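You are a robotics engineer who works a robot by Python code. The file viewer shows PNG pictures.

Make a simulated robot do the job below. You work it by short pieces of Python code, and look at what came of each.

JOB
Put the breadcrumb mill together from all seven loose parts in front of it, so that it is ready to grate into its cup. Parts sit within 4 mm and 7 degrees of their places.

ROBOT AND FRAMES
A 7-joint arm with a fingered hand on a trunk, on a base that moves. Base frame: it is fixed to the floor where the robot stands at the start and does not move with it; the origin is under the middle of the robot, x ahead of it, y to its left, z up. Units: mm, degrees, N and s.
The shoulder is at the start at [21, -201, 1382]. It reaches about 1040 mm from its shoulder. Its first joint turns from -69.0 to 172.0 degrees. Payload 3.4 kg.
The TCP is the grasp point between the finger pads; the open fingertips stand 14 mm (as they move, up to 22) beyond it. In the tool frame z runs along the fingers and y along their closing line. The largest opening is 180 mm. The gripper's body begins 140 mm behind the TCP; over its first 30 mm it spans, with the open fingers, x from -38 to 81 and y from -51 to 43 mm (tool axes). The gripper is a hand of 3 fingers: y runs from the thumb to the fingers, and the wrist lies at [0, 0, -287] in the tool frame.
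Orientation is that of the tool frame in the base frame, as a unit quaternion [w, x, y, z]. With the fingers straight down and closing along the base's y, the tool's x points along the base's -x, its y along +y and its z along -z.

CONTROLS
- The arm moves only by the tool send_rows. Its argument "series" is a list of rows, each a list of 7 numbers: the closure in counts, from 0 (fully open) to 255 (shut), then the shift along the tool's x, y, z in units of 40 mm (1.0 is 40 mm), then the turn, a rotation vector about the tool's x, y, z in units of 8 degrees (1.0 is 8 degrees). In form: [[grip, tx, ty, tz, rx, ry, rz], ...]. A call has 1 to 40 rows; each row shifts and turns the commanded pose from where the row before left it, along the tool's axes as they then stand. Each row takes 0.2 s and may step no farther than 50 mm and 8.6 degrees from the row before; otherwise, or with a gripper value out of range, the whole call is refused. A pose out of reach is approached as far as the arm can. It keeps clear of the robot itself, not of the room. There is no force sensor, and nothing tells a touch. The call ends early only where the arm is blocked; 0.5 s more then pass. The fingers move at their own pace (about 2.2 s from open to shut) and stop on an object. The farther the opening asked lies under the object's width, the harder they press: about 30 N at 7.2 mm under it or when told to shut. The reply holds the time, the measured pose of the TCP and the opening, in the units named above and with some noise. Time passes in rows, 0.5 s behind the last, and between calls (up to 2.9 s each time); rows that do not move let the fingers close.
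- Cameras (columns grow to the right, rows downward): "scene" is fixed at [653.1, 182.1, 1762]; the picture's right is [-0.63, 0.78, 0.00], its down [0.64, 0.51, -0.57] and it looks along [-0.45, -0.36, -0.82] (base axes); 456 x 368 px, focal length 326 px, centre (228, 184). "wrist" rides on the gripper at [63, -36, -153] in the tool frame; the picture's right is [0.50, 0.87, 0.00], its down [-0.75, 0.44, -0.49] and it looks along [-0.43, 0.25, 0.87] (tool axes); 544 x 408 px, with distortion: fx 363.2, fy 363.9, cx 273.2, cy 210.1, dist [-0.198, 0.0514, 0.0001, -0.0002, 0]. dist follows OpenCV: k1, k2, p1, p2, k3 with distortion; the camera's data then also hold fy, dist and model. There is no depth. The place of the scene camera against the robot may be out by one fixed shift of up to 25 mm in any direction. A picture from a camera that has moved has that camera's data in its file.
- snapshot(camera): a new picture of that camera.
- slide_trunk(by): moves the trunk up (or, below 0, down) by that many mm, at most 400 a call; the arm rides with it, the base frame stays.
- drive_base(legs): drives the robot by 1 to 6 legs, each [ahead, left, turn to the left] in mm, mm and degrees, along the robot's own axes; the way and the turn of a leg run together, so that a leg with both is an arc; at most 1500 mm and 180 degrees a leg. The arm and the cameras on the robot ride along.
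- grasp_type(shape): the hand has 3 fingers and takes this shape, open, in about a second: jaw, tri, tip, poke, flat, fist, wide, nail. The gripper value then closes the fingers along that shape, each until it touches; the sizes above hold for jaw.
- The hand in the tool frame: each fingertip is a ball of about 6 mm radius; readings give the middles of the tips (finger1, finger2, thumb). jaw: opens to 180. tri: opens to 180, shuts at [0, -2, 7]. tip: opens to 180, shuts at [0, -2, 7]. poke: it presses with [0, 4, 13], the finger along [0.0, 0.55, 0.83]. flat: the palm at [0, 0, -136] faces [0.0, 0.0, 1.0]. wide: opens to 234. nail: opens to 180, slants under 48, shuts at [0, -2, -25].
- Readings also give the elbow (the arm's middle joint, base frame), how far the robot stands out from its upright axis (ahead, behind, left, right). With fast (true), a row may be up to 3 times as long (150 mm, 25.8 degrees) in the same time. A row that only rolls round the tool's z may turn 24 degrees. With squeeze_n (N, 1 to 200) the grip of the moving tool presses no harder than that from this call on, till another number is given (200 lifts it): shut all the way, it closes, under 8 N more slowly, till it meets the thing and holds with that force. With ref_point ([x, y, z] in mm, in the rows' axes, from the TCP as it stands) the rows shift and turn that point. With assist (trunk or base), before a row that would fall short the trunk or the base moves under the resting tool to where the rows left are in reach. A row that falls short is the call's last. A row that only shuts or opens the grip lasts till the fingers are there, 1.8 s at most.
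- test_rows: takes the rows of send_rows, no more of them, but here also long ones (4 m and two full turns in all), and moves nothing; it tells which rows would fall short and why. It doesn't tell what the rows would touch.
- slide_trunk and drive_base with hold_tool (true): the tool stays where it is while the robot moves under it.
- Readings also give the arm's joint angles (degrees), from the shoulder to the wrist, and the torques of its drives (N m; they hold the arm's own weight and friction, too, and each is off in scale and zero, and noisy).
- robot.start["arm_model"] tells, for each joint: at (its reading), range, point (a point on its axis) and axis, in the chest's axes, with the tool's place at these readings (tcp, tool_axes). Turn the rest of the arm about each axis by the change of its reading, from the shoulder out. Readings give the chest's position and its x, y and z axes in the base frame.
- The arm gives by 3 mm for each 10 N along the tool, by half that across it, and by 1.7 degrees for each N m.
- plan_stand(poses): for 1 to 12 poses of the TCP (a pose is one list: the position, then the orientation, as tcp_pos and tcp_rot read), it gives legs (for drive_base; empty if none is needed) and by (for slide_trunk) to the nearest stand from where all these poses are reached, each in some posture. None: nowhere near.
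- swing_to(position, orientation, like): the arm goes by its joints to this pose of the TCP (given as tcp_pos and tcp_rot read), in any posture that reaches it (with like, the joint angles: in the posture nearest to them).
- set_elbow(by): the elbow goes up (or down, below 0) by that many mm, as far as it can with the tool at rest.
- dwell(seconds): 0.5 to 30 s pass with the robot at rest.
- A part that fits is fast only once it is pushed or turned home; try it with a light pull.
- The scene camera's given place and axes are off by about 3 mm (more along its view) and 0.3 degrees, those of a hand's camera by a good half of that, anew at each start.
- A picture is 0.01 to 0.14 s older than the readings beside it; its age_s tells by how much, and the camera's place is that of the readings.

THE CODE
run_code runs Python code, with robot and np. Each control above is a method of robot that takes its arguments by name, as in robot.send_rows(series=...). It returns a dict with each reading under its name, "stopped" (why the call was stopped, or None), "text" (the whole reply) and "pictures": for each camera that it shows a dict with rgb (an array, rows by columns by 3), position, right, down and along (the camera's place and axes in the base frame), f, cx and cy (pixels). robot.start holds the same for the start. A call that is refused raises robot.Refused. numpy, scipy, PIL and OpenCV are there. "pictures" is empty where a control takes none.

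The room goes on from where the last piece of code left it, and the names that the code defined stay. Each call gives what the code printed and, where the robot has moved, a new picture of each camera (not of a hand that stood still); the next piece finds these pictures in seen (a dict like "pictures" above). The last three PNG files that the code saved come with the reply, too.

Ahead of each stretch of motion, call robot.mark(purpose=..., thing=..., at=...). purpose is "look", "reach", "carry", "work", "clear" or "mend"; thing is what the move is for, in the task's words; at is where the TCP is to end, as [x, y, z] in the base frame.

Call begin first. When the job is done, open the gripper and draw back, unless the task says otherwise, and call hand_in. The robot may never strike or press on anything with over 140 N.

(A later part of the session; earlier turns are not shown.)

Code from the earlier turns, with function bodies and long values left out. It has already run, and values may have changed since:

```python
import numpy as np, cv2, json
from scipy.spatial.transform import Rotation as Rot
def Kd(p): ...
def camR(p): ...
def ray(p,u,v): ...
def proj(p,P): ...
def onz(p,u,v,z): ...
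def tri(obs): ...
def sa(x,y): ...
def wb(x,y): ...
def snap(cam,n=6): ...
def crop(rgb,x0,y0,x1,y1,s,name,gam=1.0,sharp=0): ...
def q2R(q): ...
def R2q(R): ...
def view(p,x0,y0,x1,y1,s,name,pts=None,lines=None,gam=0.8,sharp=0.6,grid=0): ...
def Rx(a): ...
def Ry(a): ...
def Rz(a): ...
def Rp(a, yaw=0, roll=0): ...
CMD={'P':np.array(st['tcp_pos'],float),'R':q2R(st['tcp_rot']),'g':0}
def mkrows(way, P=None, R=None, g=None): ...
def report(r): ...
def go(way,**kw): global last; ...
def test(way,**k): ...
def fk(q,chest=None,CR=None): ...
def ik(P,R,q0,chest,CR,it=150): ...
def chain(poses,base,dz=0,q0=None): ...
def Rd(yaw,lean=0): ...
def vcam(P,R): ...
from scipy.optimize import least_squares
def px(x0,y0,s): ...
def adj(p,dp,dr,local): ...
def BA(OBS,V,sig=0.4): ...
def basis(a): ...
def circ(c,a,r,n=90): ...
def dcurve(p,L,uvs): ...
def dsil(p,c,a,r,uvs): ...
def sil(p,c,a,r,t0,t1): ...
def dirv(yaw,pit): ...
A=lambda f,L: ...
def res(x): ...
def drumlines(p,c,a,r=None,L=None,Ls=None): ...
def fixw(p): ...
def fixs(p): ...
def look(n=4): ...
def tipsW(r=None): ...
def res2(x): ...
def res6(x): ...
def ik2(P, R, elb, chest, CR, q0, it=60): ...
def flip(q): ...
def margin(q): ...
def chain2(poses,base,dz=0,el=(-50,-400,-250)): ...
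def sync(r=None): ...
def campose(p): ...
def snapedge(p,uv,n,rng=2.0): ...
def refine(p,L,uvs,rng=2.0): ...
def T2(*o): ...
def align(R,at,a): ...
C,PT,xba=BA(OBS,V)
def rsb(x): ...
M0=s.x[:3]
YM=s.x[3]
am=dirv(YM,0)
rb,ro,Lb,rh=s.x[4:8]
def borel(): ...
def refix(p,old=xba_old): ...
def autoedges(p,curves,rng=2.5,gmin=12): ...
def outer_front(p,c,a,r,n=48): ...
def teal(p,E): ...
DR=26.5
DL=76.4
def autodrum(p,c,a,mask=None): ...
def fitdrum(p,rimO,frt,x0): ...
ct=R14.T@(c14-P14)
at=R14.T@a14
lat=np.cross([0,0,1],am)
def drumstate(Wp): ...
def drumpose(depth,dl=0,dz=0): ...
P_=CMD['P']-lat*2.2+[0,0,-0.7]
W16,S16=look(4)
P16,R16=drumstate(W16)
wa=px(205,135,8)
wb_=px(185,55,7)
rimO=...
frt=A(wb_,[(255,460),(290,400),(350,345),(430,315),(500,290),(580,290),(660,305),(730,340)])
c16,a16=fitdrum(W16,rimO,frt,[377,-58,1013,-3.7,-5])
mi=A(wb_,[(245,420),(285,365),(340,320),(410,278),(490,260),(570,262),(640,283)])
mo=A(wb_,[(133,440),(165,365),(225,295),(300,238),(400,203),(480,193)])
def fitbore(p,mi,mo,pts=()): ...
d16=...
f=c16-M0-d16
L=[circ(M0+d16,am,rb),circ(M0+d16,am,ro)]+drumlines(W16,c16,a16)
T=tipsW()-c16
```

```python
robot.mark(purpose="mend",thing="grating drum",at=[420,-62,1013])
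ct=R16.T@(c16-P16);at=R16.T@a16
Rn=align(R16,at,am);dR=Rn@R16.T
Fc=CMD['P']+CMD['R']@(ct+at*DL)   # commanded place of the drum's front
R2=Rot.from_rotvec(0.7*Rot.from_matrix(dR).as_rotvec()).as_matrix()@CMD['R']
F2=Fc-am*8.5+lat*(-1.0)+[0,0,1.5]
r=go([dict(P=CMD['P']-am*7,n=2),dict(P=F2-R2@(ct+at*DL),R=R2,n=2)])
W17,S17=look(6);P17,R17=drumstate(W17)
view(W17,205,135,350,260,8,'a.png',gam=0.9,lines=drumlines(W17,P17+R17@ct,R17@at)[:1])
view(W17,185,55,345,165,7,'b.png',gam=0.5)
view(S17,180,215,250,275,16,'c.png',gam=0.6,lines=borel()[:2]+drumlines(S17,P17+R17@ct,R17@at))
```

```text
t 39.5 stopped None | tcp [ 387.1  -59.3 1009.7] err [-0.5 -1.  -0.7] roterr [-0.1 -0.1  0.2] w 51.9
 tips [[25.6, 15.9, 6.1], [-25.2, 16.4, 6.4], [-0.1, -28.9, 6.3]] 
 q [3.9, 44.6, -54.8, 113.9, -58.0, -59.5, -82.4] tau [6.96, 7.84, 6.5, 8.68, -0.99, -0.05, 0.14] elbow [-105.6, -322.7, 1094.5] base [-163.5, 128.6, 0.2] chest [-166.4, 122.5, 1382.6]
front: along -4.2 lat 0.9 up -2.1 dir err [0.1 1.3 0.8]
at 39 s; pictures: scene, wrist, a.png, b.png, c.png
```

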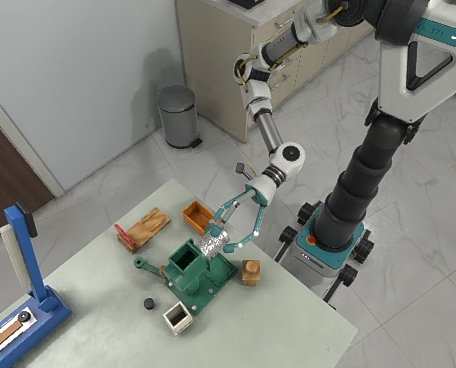

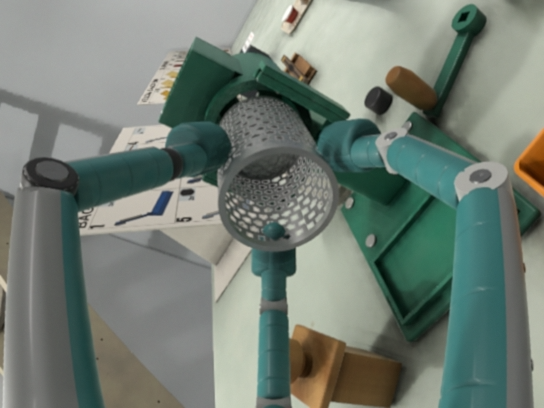

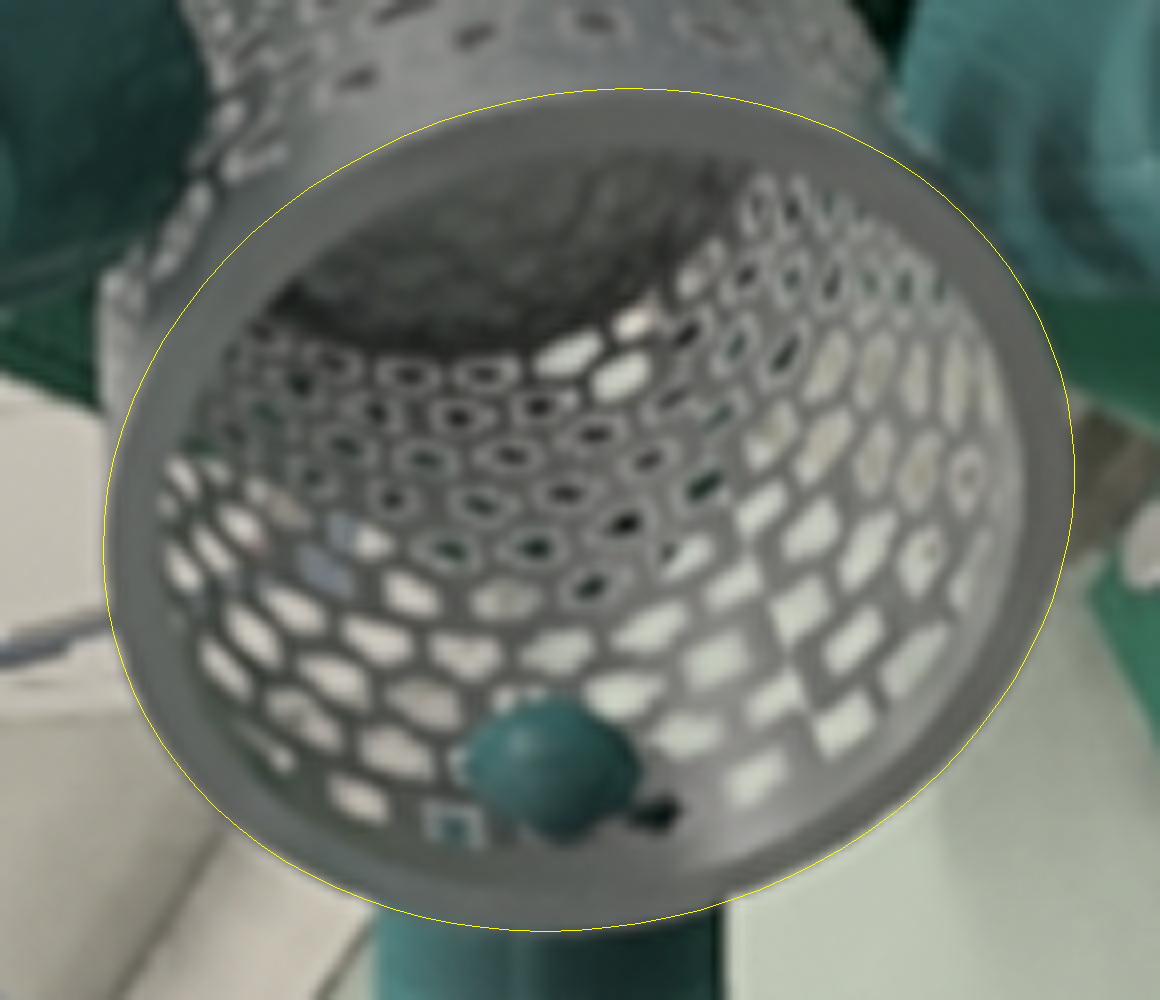

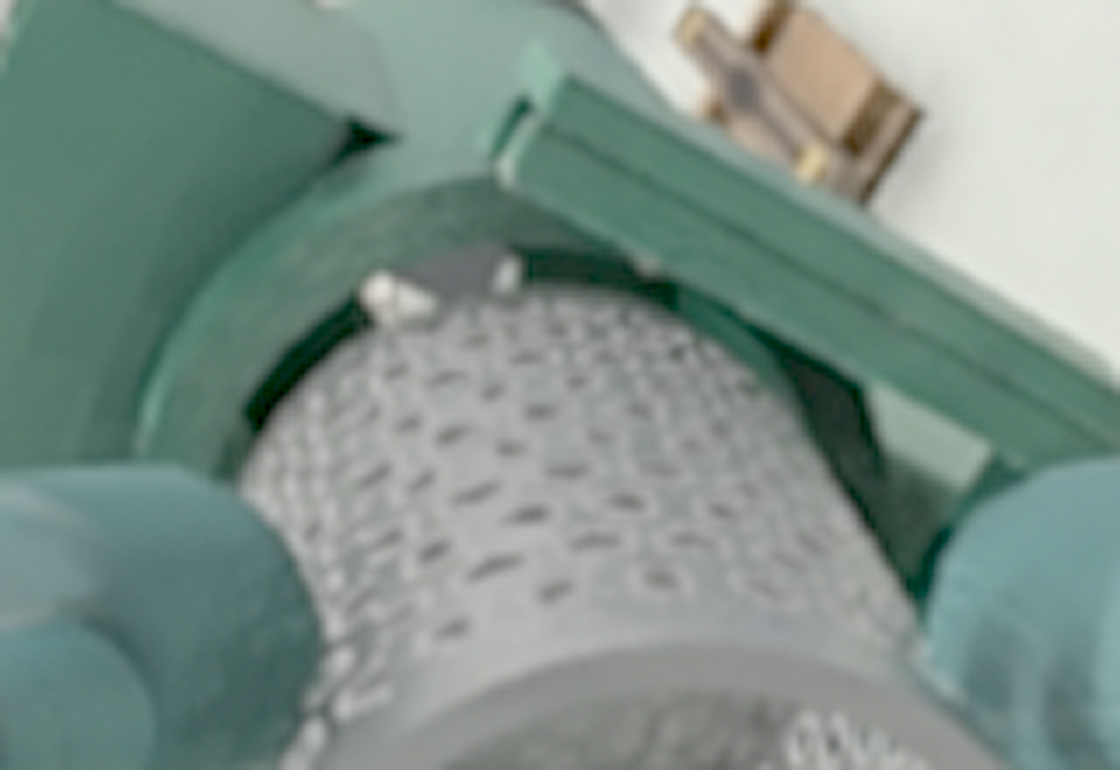

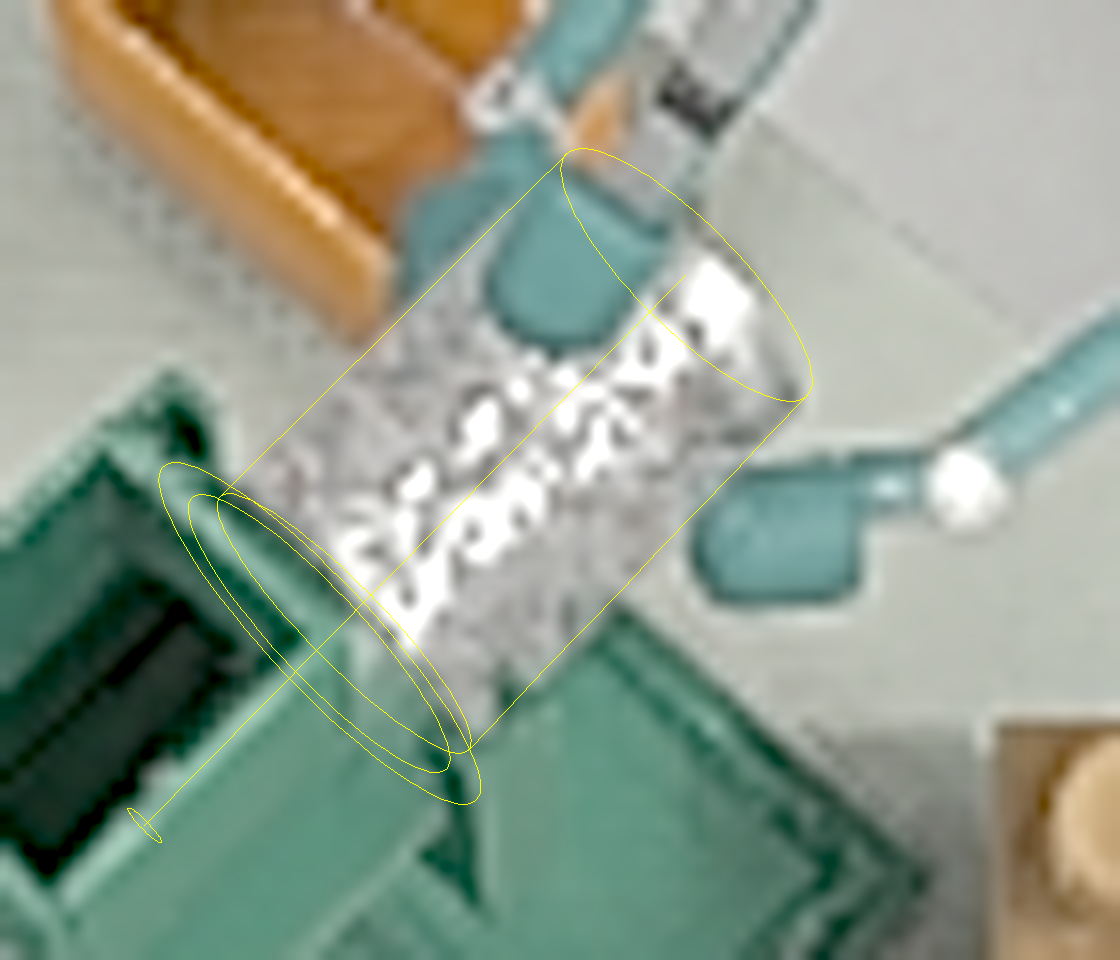

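```python
def nudge(dp,rv=(0,0,0),ref=None):
    ref=np.zeros(3) if ref is None else ref
    F=CMD['P']+CMD['R']@ref+dp;R=Rot.from_rotvec(np.radians(rv)).as_matrix()@CMD['R']
    return dict(P=F-R@ref,R=R)
r=go([dict(nudge(-lat*1.3+[0,0,2.0],(0,-1.0,-0.7),ct+at*DL),n=2)])
W18,S18=look(6);P18,R18=drumstate(W18)
view(W18,185,55,345,165,7,'b.png',gam=0.5,lines=borel()[:1]+drumlines(W18,P18+R18@ct,R18@at)[1:2])
view(W18,185,55,345,165,7,'a.png',gam=0.5)
```

```text
t 40.3 stopped None | tcp [ 389.3  -60.5 1011. ] err [ 1.8 -1.6 -0.3] roterr [-0.1  0.1  0. ] w 51.9
 tips [[25.6, 15.9, 6.1], [-25.2, 16.4, 6.4], [-0.1, -28.9, 6.3]] 
 q [3.9, 43.7, -54.8, 113.0, -59.5, -60.1, -81.7] tau [7.69, 6.97, 6.74, 7.82, -1.08, -0.14, 0.18] elbow [-107.6, -318.2, 1089.2] base [-163.6, 128.6, 0.2] chest [-166.3, 122.7, 1382.6]
front: along -3.1 lat -0.7 up 0.5 dir err [0.  0.3 0. ]
at 40 s; pictures: scene, wrist, b.png, a.png
```

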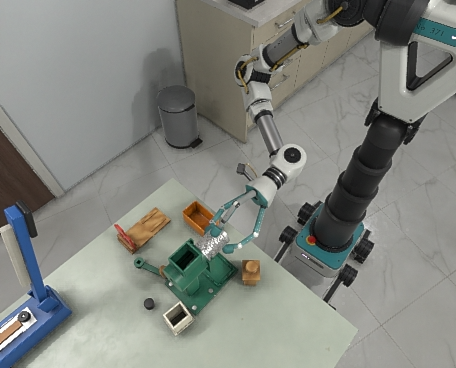

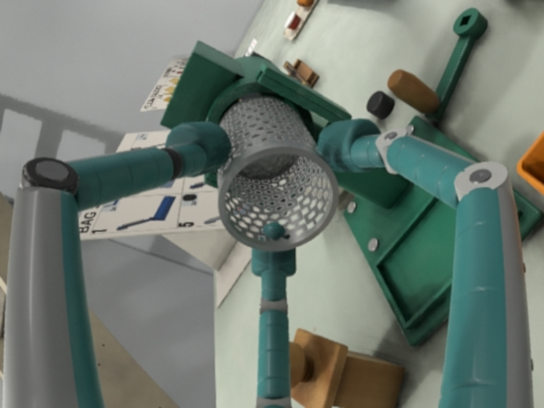

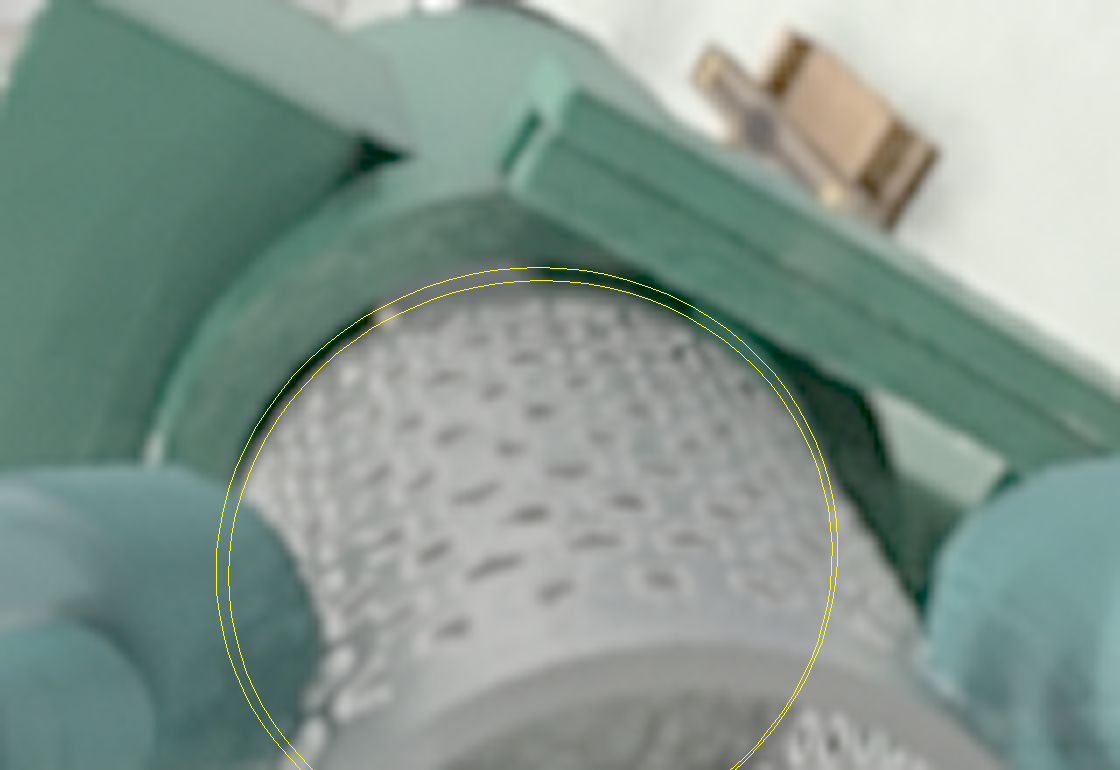

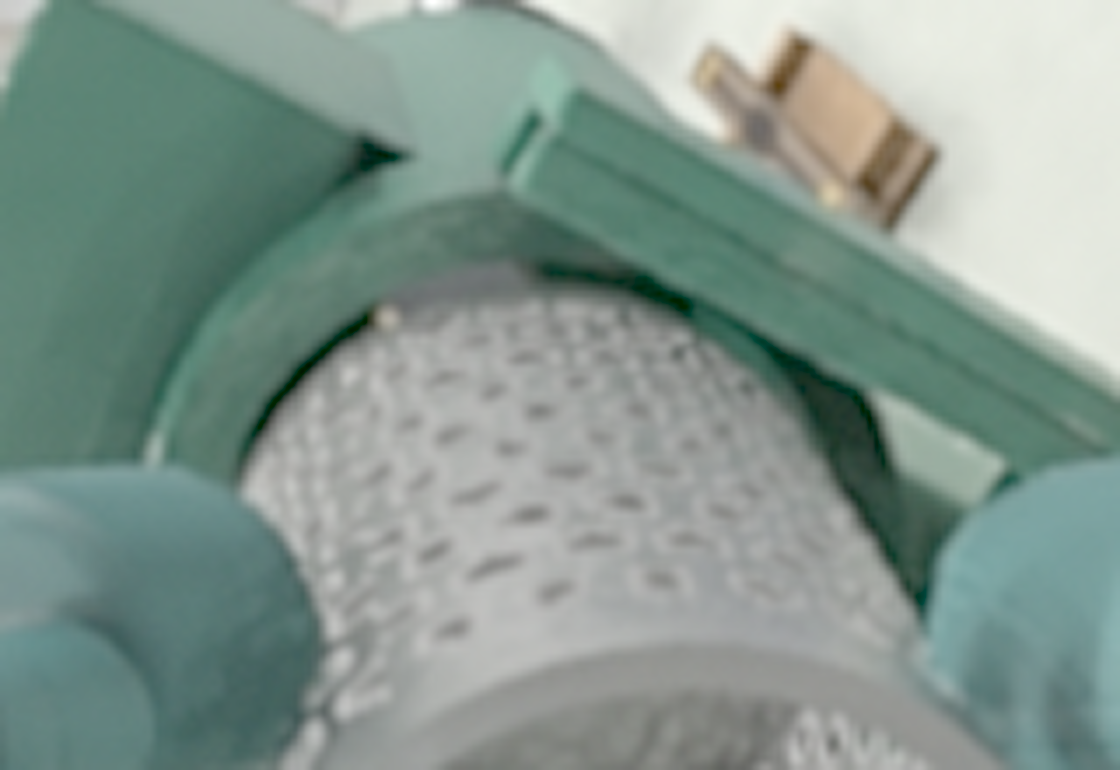

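```python
robot.mark(purpose="carry",thing="grating drum",at=[425,-62,1011])
r=go([dict(nudge(am*9+[0,0,-0.3]),v=2.5)])
W19,S19=look(4);P19,R19=drumstate(W19)
view(W19,170,30,380,270,4,'b.png',gam=0.5,lines=borel()[:1]+drumlines(W19,P19+R19@ct,R19@at)[:2])
```

```text
t 41.4 stopped None | tcp [ 398.6  -61.9 1010.3] err [ 2.1 -2.4 -0.7] roterr [-0.1  0.  -0.1] w 51.9
 tips [[25.6, 15.9, 6.1], [-25.2, 16.4, 6.4], [-0.1, -28.9, 6.3]] 
 q [4.8, 43.2, -54.5, 112.0, -58.9, -59.5, -81.8] tau [7.66, 6.53, 5.69, 7.48, -0.71, 0.3, 0.07] elbow [-101.6, -317.4, 1087.7] base [-163.5, 128.6, 0.2] chest [-166.5, 122.6, 1382.6]
front: along 5.5 lat -0.7 up -0.8 dir err [ 0.   0.3 -0.1]
at 41 s; pictures: scene, wrist, b.png
```

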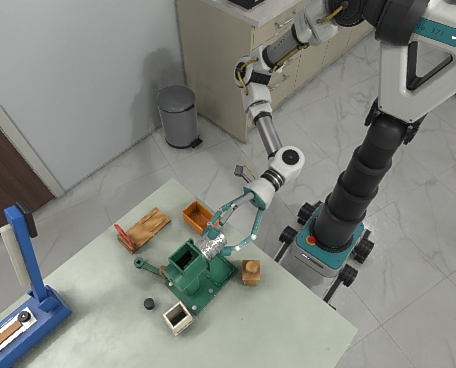

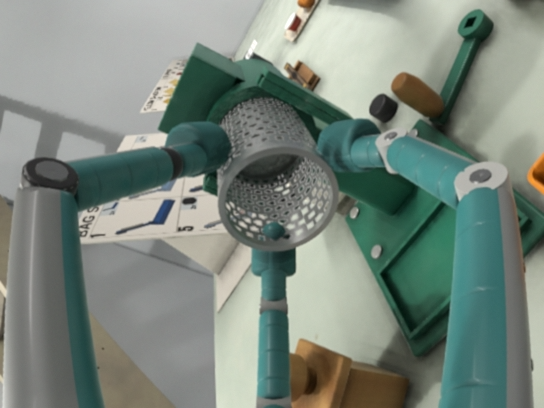

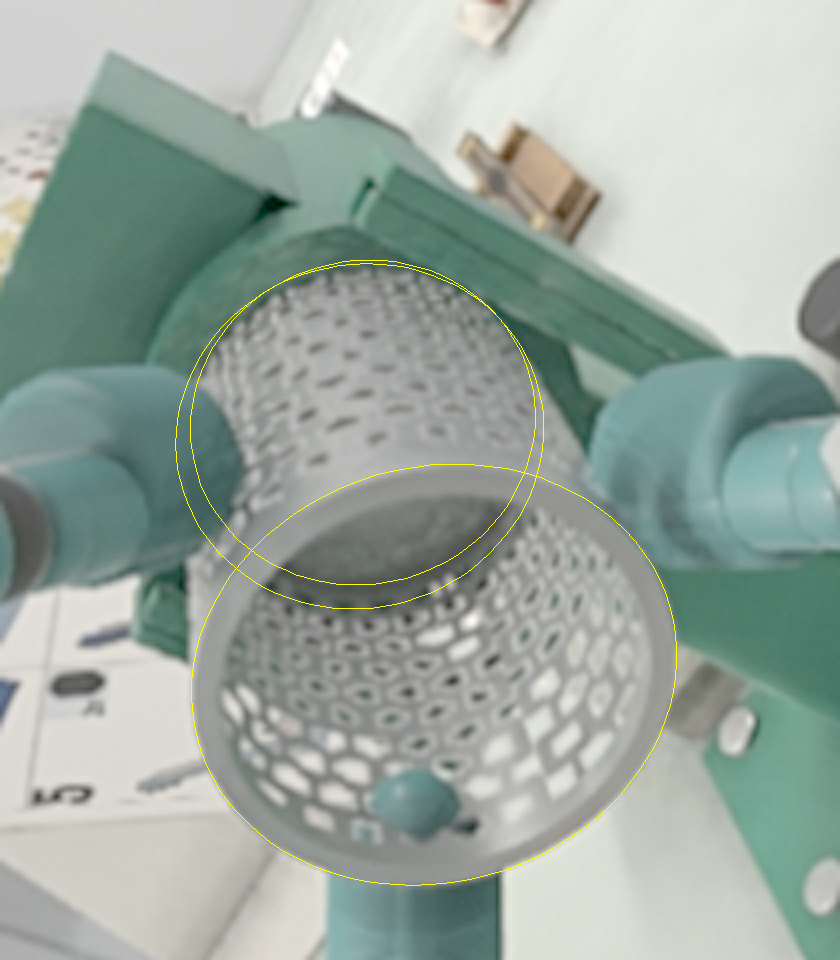

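```python
r=go([dict(nudge(am*27+lat*0.3+[0,0,0.3]),v=5)])
W20,S20=look(2);P20,R20=drumstate(W20)
view(W20,170,30,380,270,4,'a.png',gam=0.5,lines=borel()[:1]+drumlines(W20,P20+R20@ct,R20@at)[:2])
view(S20,170,205,260,285,12,'c.png',gam=0.6)
```

```text
t 43.0 stopped None | tcp [ 423.8  -62.5 1011.1] err [ 0.3 -1.6 -0.2] roterr [-0.  0.  0.] w 51.9
 tips [[25.6, 15.9, 6.1], [-25.2, 16.4, 6.4], [-0.1, -28.9, 6.3]] 
 q [7.6, 42.0, -53.9, 109.2, -56.8, -57.4, -82.4] tau [9.21, 6.54, 6.62, 7.64, -0.92, 0.14, 0.09] elbow [-85.8, -308.9, 1085.9] base [-163.6, 128.6, 0.2] chest [-166.2, 122.7, 1382.6]
front: along 31.4 lat -1.4 up 0.4 dir err [ 0.   0.3 -0.1]
at 43 s; pictures: scene, wrist, a.png, c.png
```

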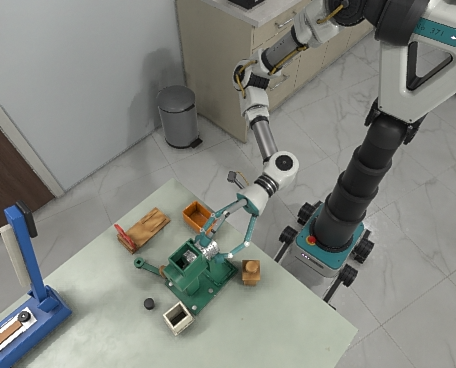

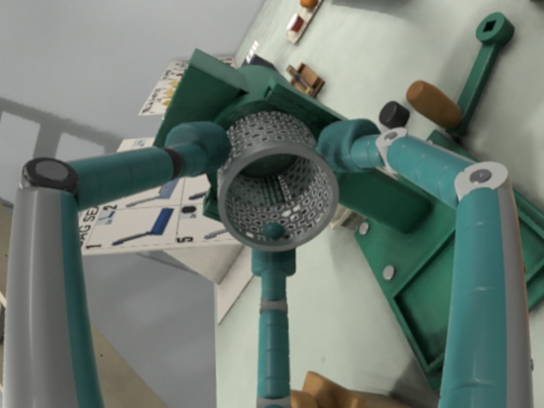

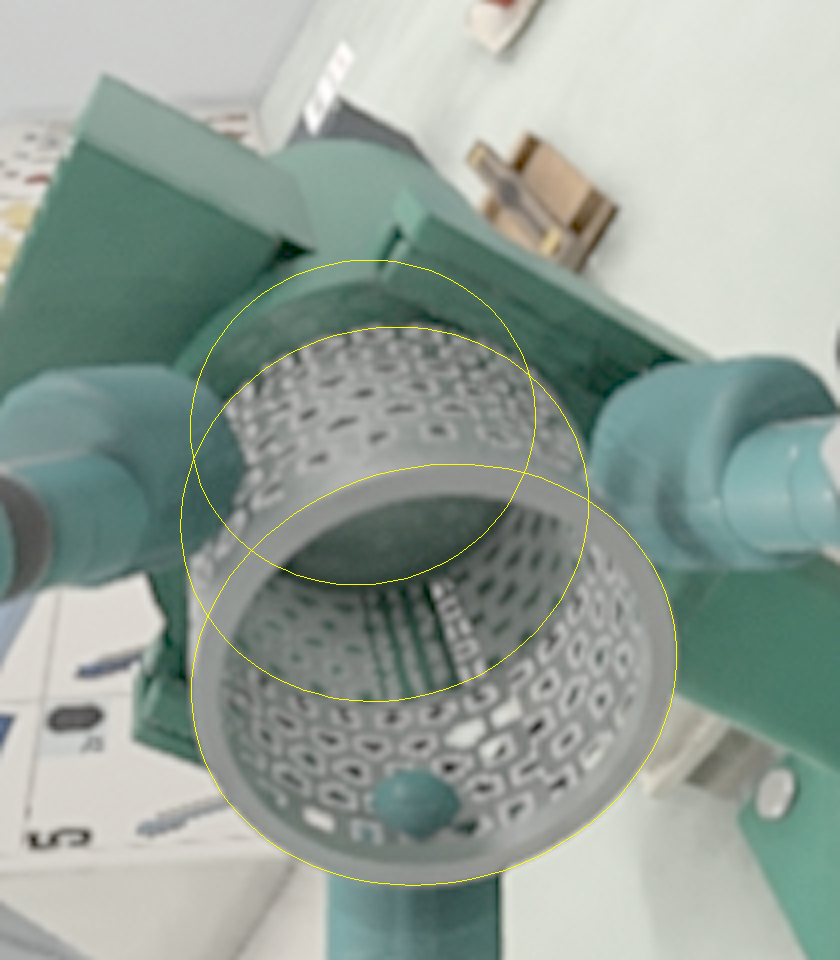

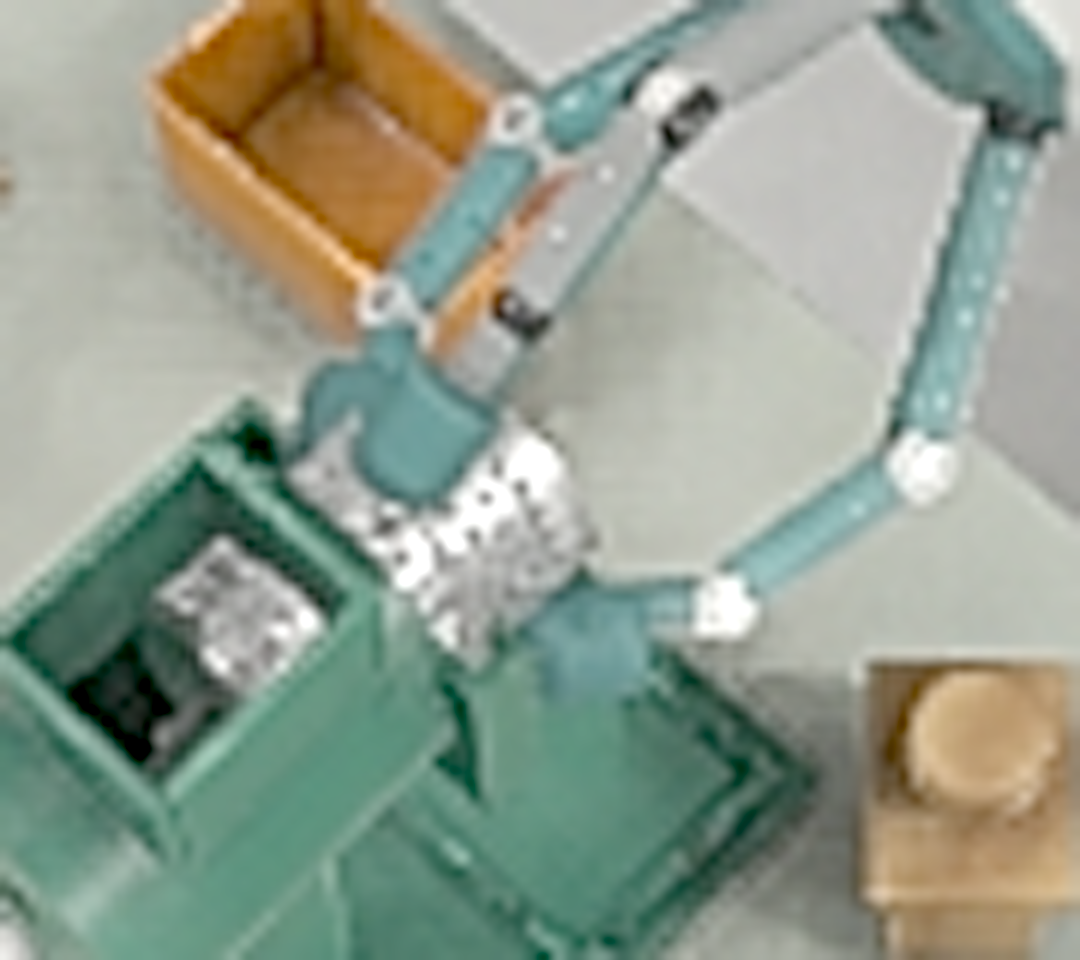

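```python
def MP(al,la,up): return M0+am*al+lat*la+np.array([0,0,up])
Rpush=Rp(25,YM);th=np.array([0,-25.4,7.])
robot.mark(purpose="work",thing="grating drum",at=[float(v) for v in MP(-11,0,13)-Rpush@th])
r=go([dict(nudge(am*1.5),n=1),dict(g=160,n=1),dict(P=CMD['P']-am*42,v=14),dict(P=MP(-64,1.0,13)-Rpush@th,R=Rpush,g=200,w=5)])
W21,S21=look(4)
T=tipsW()-M0;print(T@am,T@lat,T[:,2])
view(W21,130,0,400,270,4,'a.png',gam=0.6,lines=borel()[:1]+drumlines(W21,MP(-43.5,0,-1.3),am)[:1])
view(S21,170,195,270,285,11,'c.png',gam=0.6)
```

```text
t 46.5 stopped None | tcp [ 371.4  -57.8 1002.2] err [-0.8 -0.9 -1. ] roterr [-0.3 -0.  -0.1] w 37.6
 tips [[22.4, 13.1, 8.4], [-22.1, 13.4, 7.1], [0.2, -26.1, 6.6]] 
 q [6.2, 45.9, -54.7, 125.9, -33.5, -67.9, -100.1] tau [7.98, 7.06, 6.46, 8.05, -1.09, 0.11, 0.08] elbow [-97.6, -329.4, 1100.2] base [-163.6, 128.6, 0.2] chest [-166.6, 122.8, 1382.6]
[-79.8 -81.  -64.8] [-22.4  22.1  -0.1] [-23.4 -23.3  12.8]
at 46 s; pictures: scene, wrist, a.png, c.png
```

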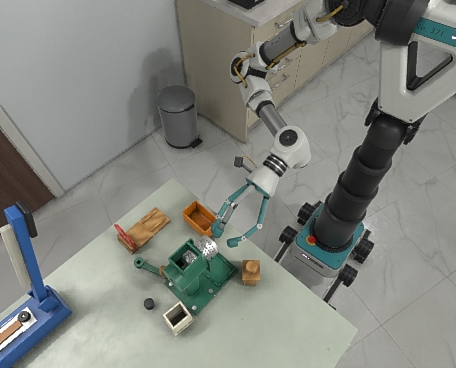

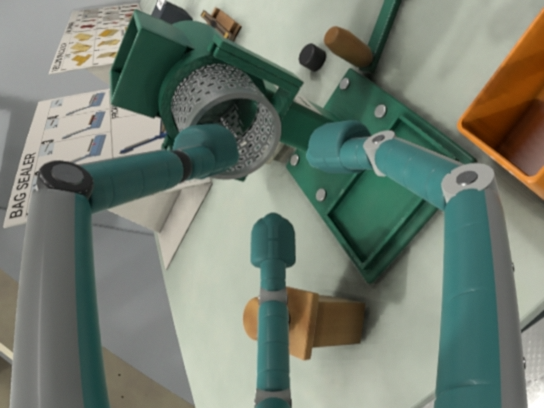

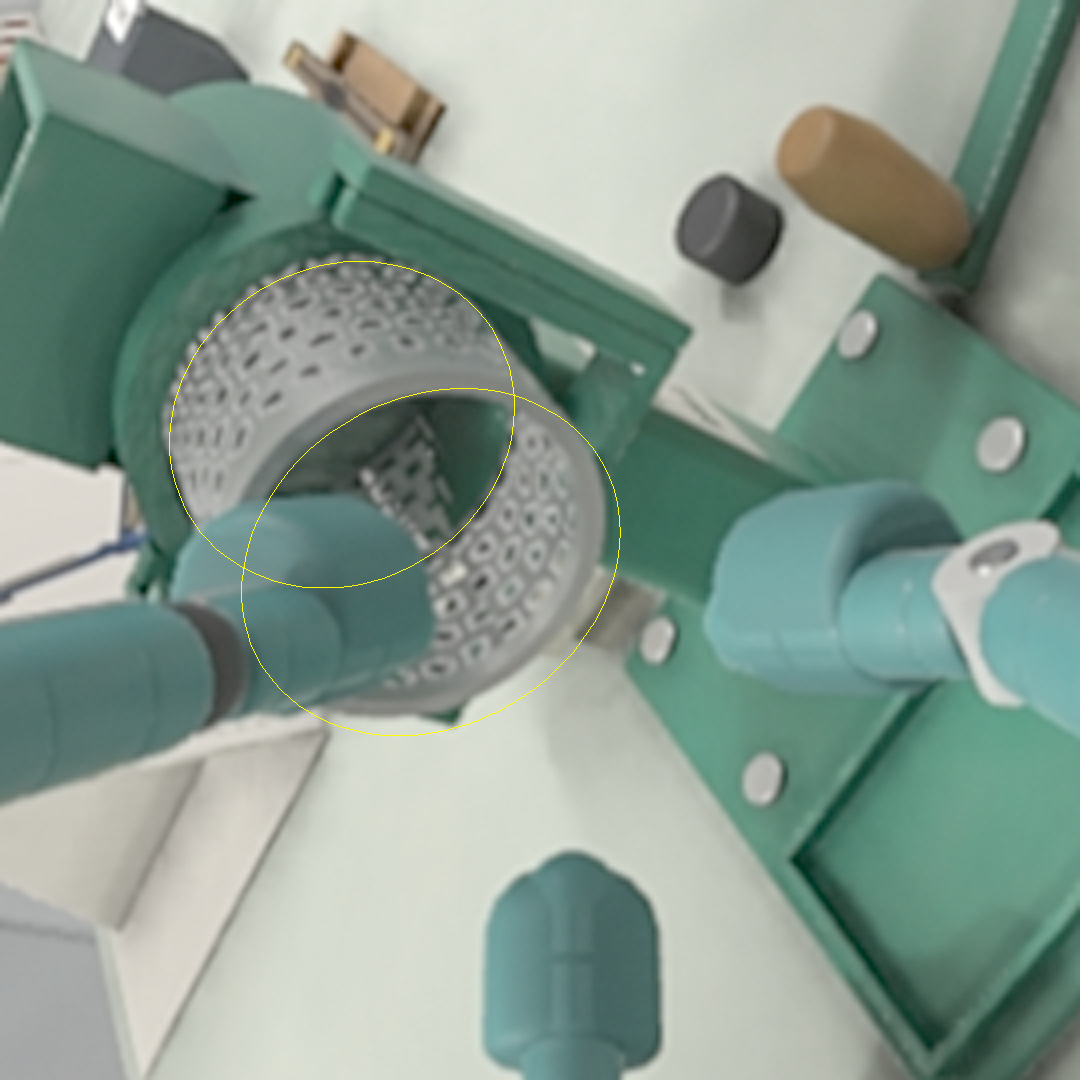

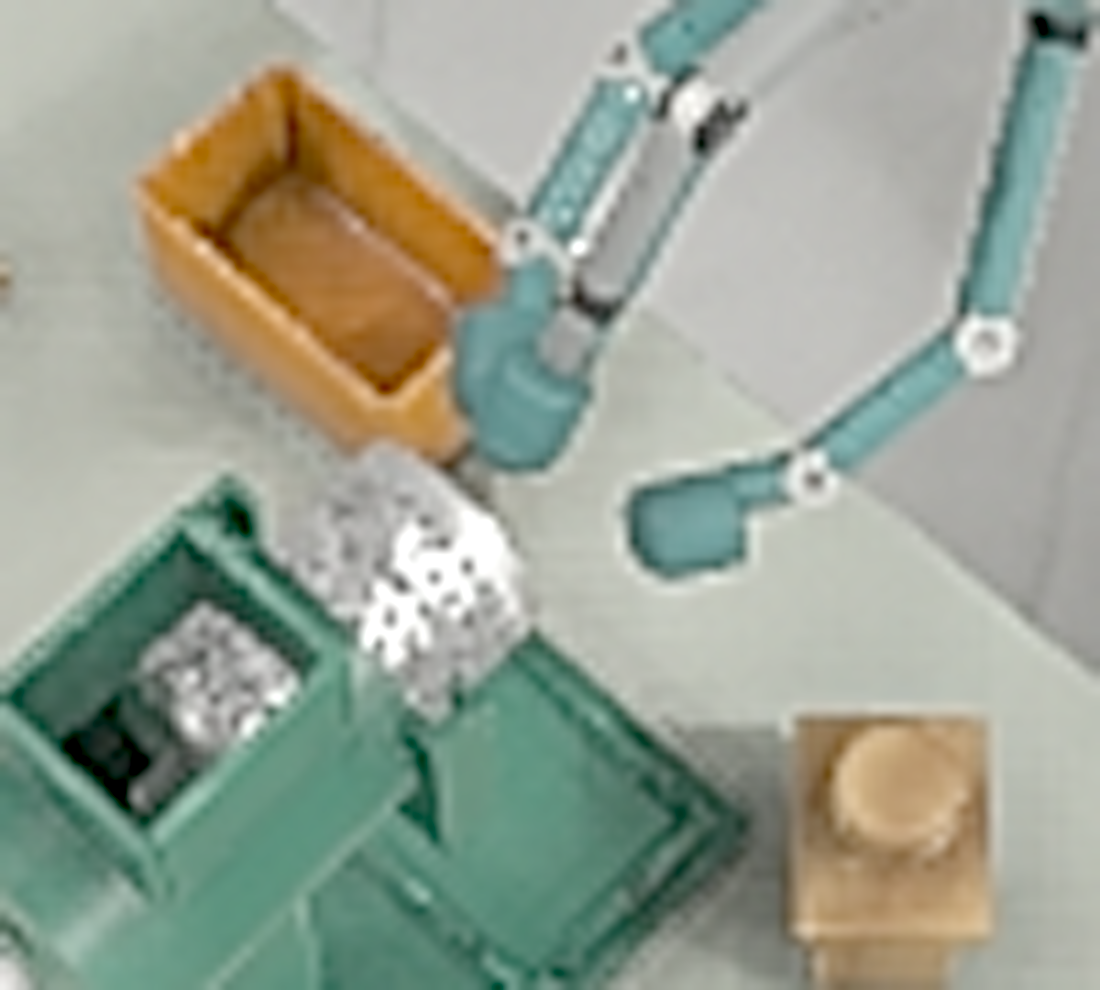

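```python
r=go([dict(P=MP(-52,1.0,15.5)-Rpush@th,v=12),dict(P=MP(-17,1.0,15.5)-Rpush@th,v=6)])
W22,S22=look(4)
T=tipsW()-M0;print(T@am,T@lat,T[:,2])
view(W22,130,0,400,270,4,'a.png',gam=0.6,lines=borel()[:1]+drumlines(W22,MP(-6,0,-1.),am)[:1])
view(S22,150,215,250,305,11,'c.png',gam=0.6)
```

```text
t 48.5 stopped None | tcp [ 419.3  -61.3 1005.5] err [ 0.2 -1.4 -0.2] roterr [-0.1 -0.1 -0.1] w 37.6
 tips [[22.4, 13.1, 8.4], [-22.1, 13.4, 7.1], [-0.4, -25.3, 6.4]] 
 q [11.9, 43.8, -53.8, 120.9, -28.2, -65.7, -102.3] tau [9.57, 6.71, 7.19, 7.2, -1.14, 0.35, 0.16] elbow [-66.1, -320.4, 1096.1] base [-163.6, 128.6, 0.2] chest [-166.1, 122.8, 1382.6]
[-31.8 -33.  -17.3] [-22.8  21.7   0. ] [-20.2 -19.9  15.5]
at 49 s; pictures: scene, wrist, a.png, c.png
```

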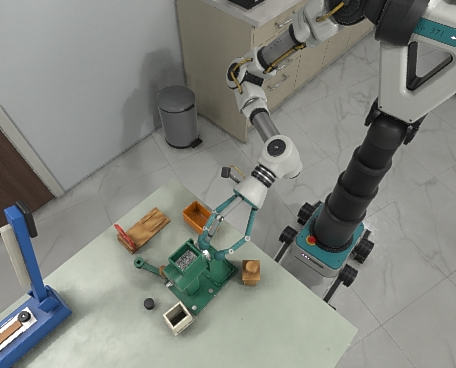

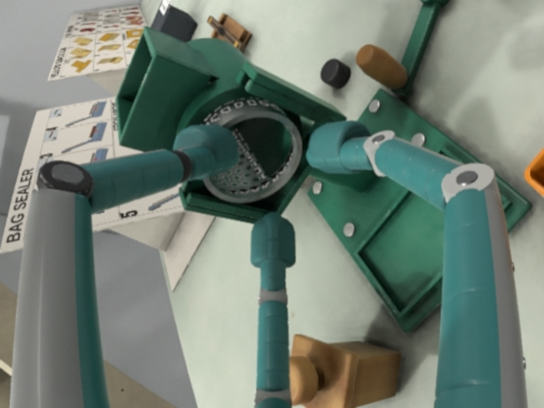

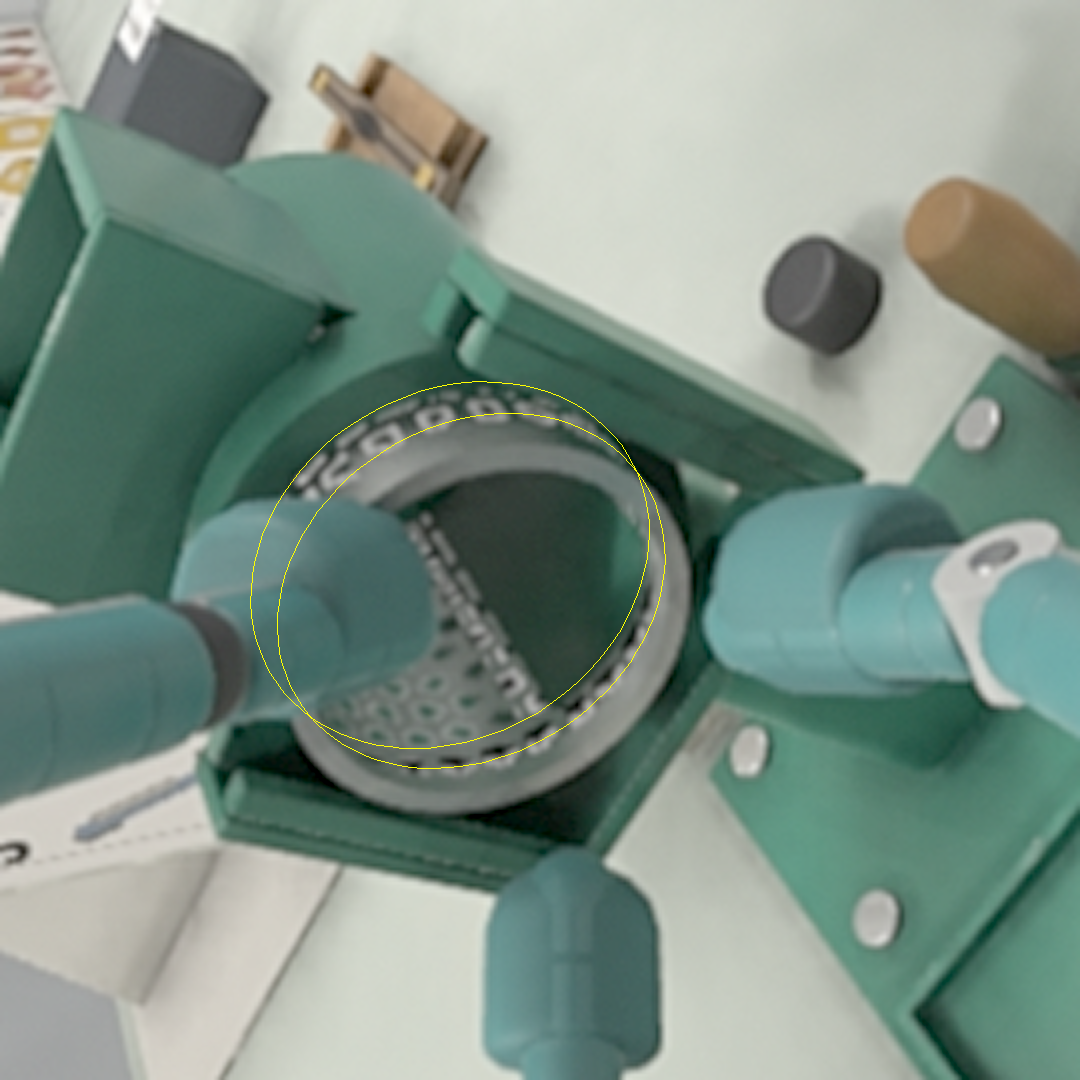

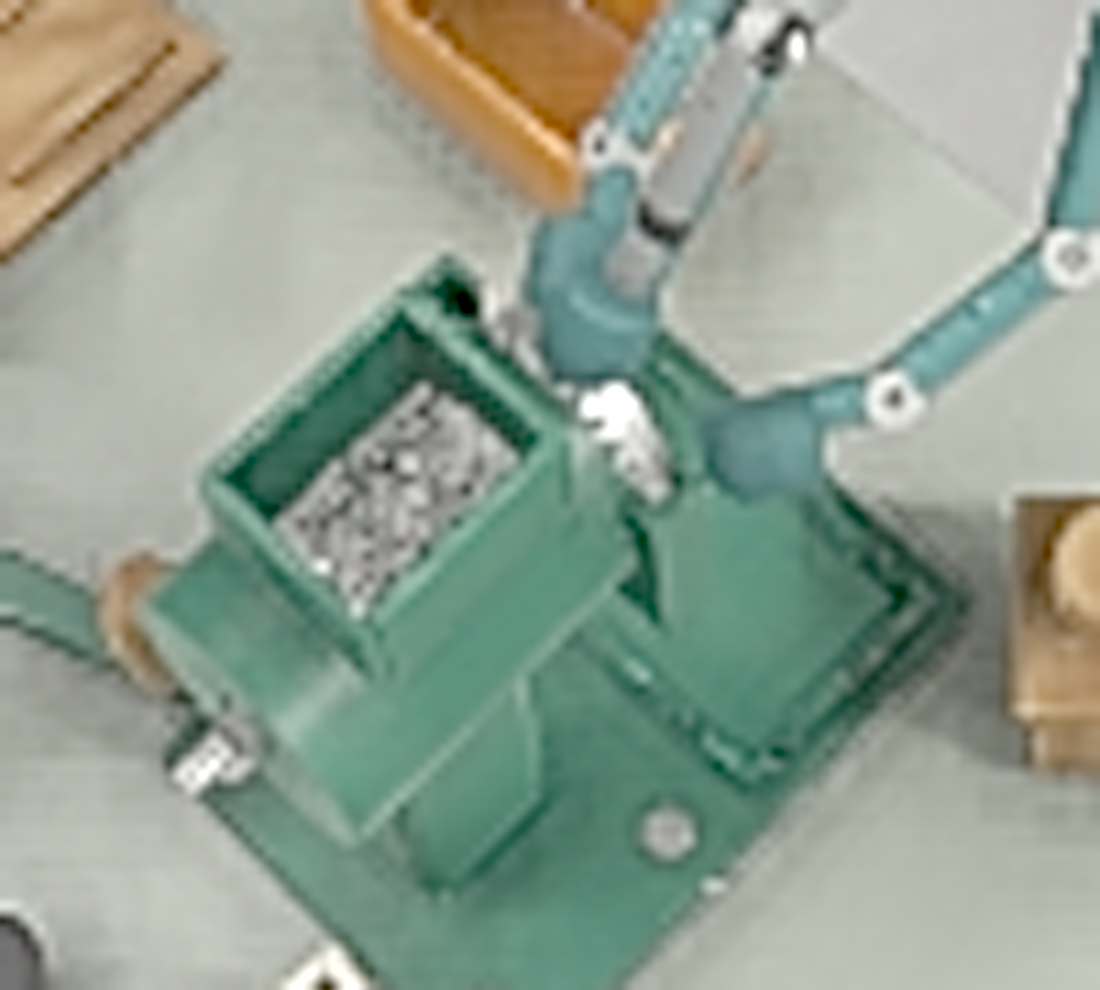

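```python
wq=px(130,0,4)
def fitrim(p,uvs,al0):
    s=least_squares(lambda x:np.r_[dcurve(p,circ(MP(*x),am,26.6),uvs),x[1]/0.7,(x[2]+0.8)/0.7],[al0,0,-1],loss='soft_l1',f_scale=0.4);print('rim',s.x,s.fun.round(1));return s.x
x=fitrim(W22,A(wq,[(400,472),(520,441),(620,465),(680,545),(688,620),(640,718),(540,795),(440,815),(350,792),(300,735)]),-12)
view(W22,130,0,400,270,4,'a.png',gam=0.6,lines=borel()[:2]+[circ(MP(*x),am,26.6)],pts=list(tipsW())+[PT[k] for k in PT])
```

```text
rim [-16.9  -0.2   1. ] [ 2.3  1.   0.6 -0.8  0.1  0.   0.6  0.5  0.6 -0.3 -0.3  2.5]
at 49 s; pictures: a.png
```

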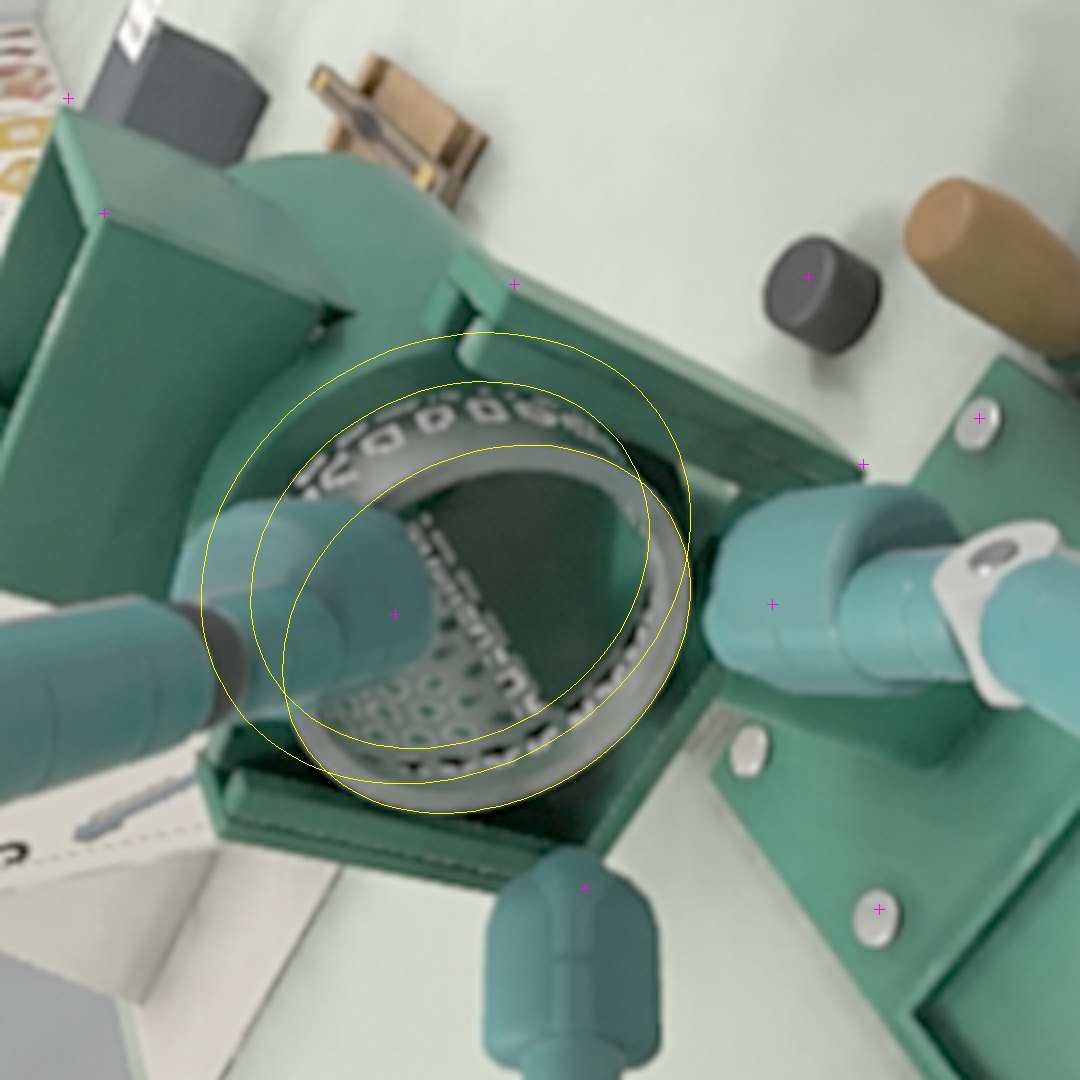

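```python
Rpush=Rp(31,YM)
r=go([dict(P=MP(-9,1.0,16)-Rpush@th,R=Rpush,n=3),dict(P=MP(-1,1.0,16)-Rpush@th,v=2.7)])
W23,S23=look(4)
T=tipsW()-M0;print(T@am,T@lat,T[:,2])
view(W23,160,60,350,250,6,'a.png',gam=0.6)
view(S23,150,215,250,305,11,'c.png',gam=0.6)
```

```text
t 50.2 stopped None | tcp [ 434.2  -63.6 1006.8] err [ 1.1 -2.8 -1.3] roterr [-0.2 -0.1 -0.1] w 38.3
 tips [[22.4, 13.1, 8.4], [-22.1, 13.4, 7.1], [-0.4, -25.3, 6.4]] 
 q [16.9, 43.3, -53.6, 122.0, -16.7, -70.0, -107.9] tau [13.01, 6.1, 9.15, 8.06, -2.1, 0.49, 0.02] elbow [-39.8, -316.9, 1104.2] base [-163.6, 128.6, 0.2] chest [-163.5, 123.6, 1382.3]
[-18.4 -19.5  -0.3] [-24.1  20.4  -1.3] [-19.  -18.7  15. ]
at 50 s; pictures: scene, wrist, a.png, c.png
```

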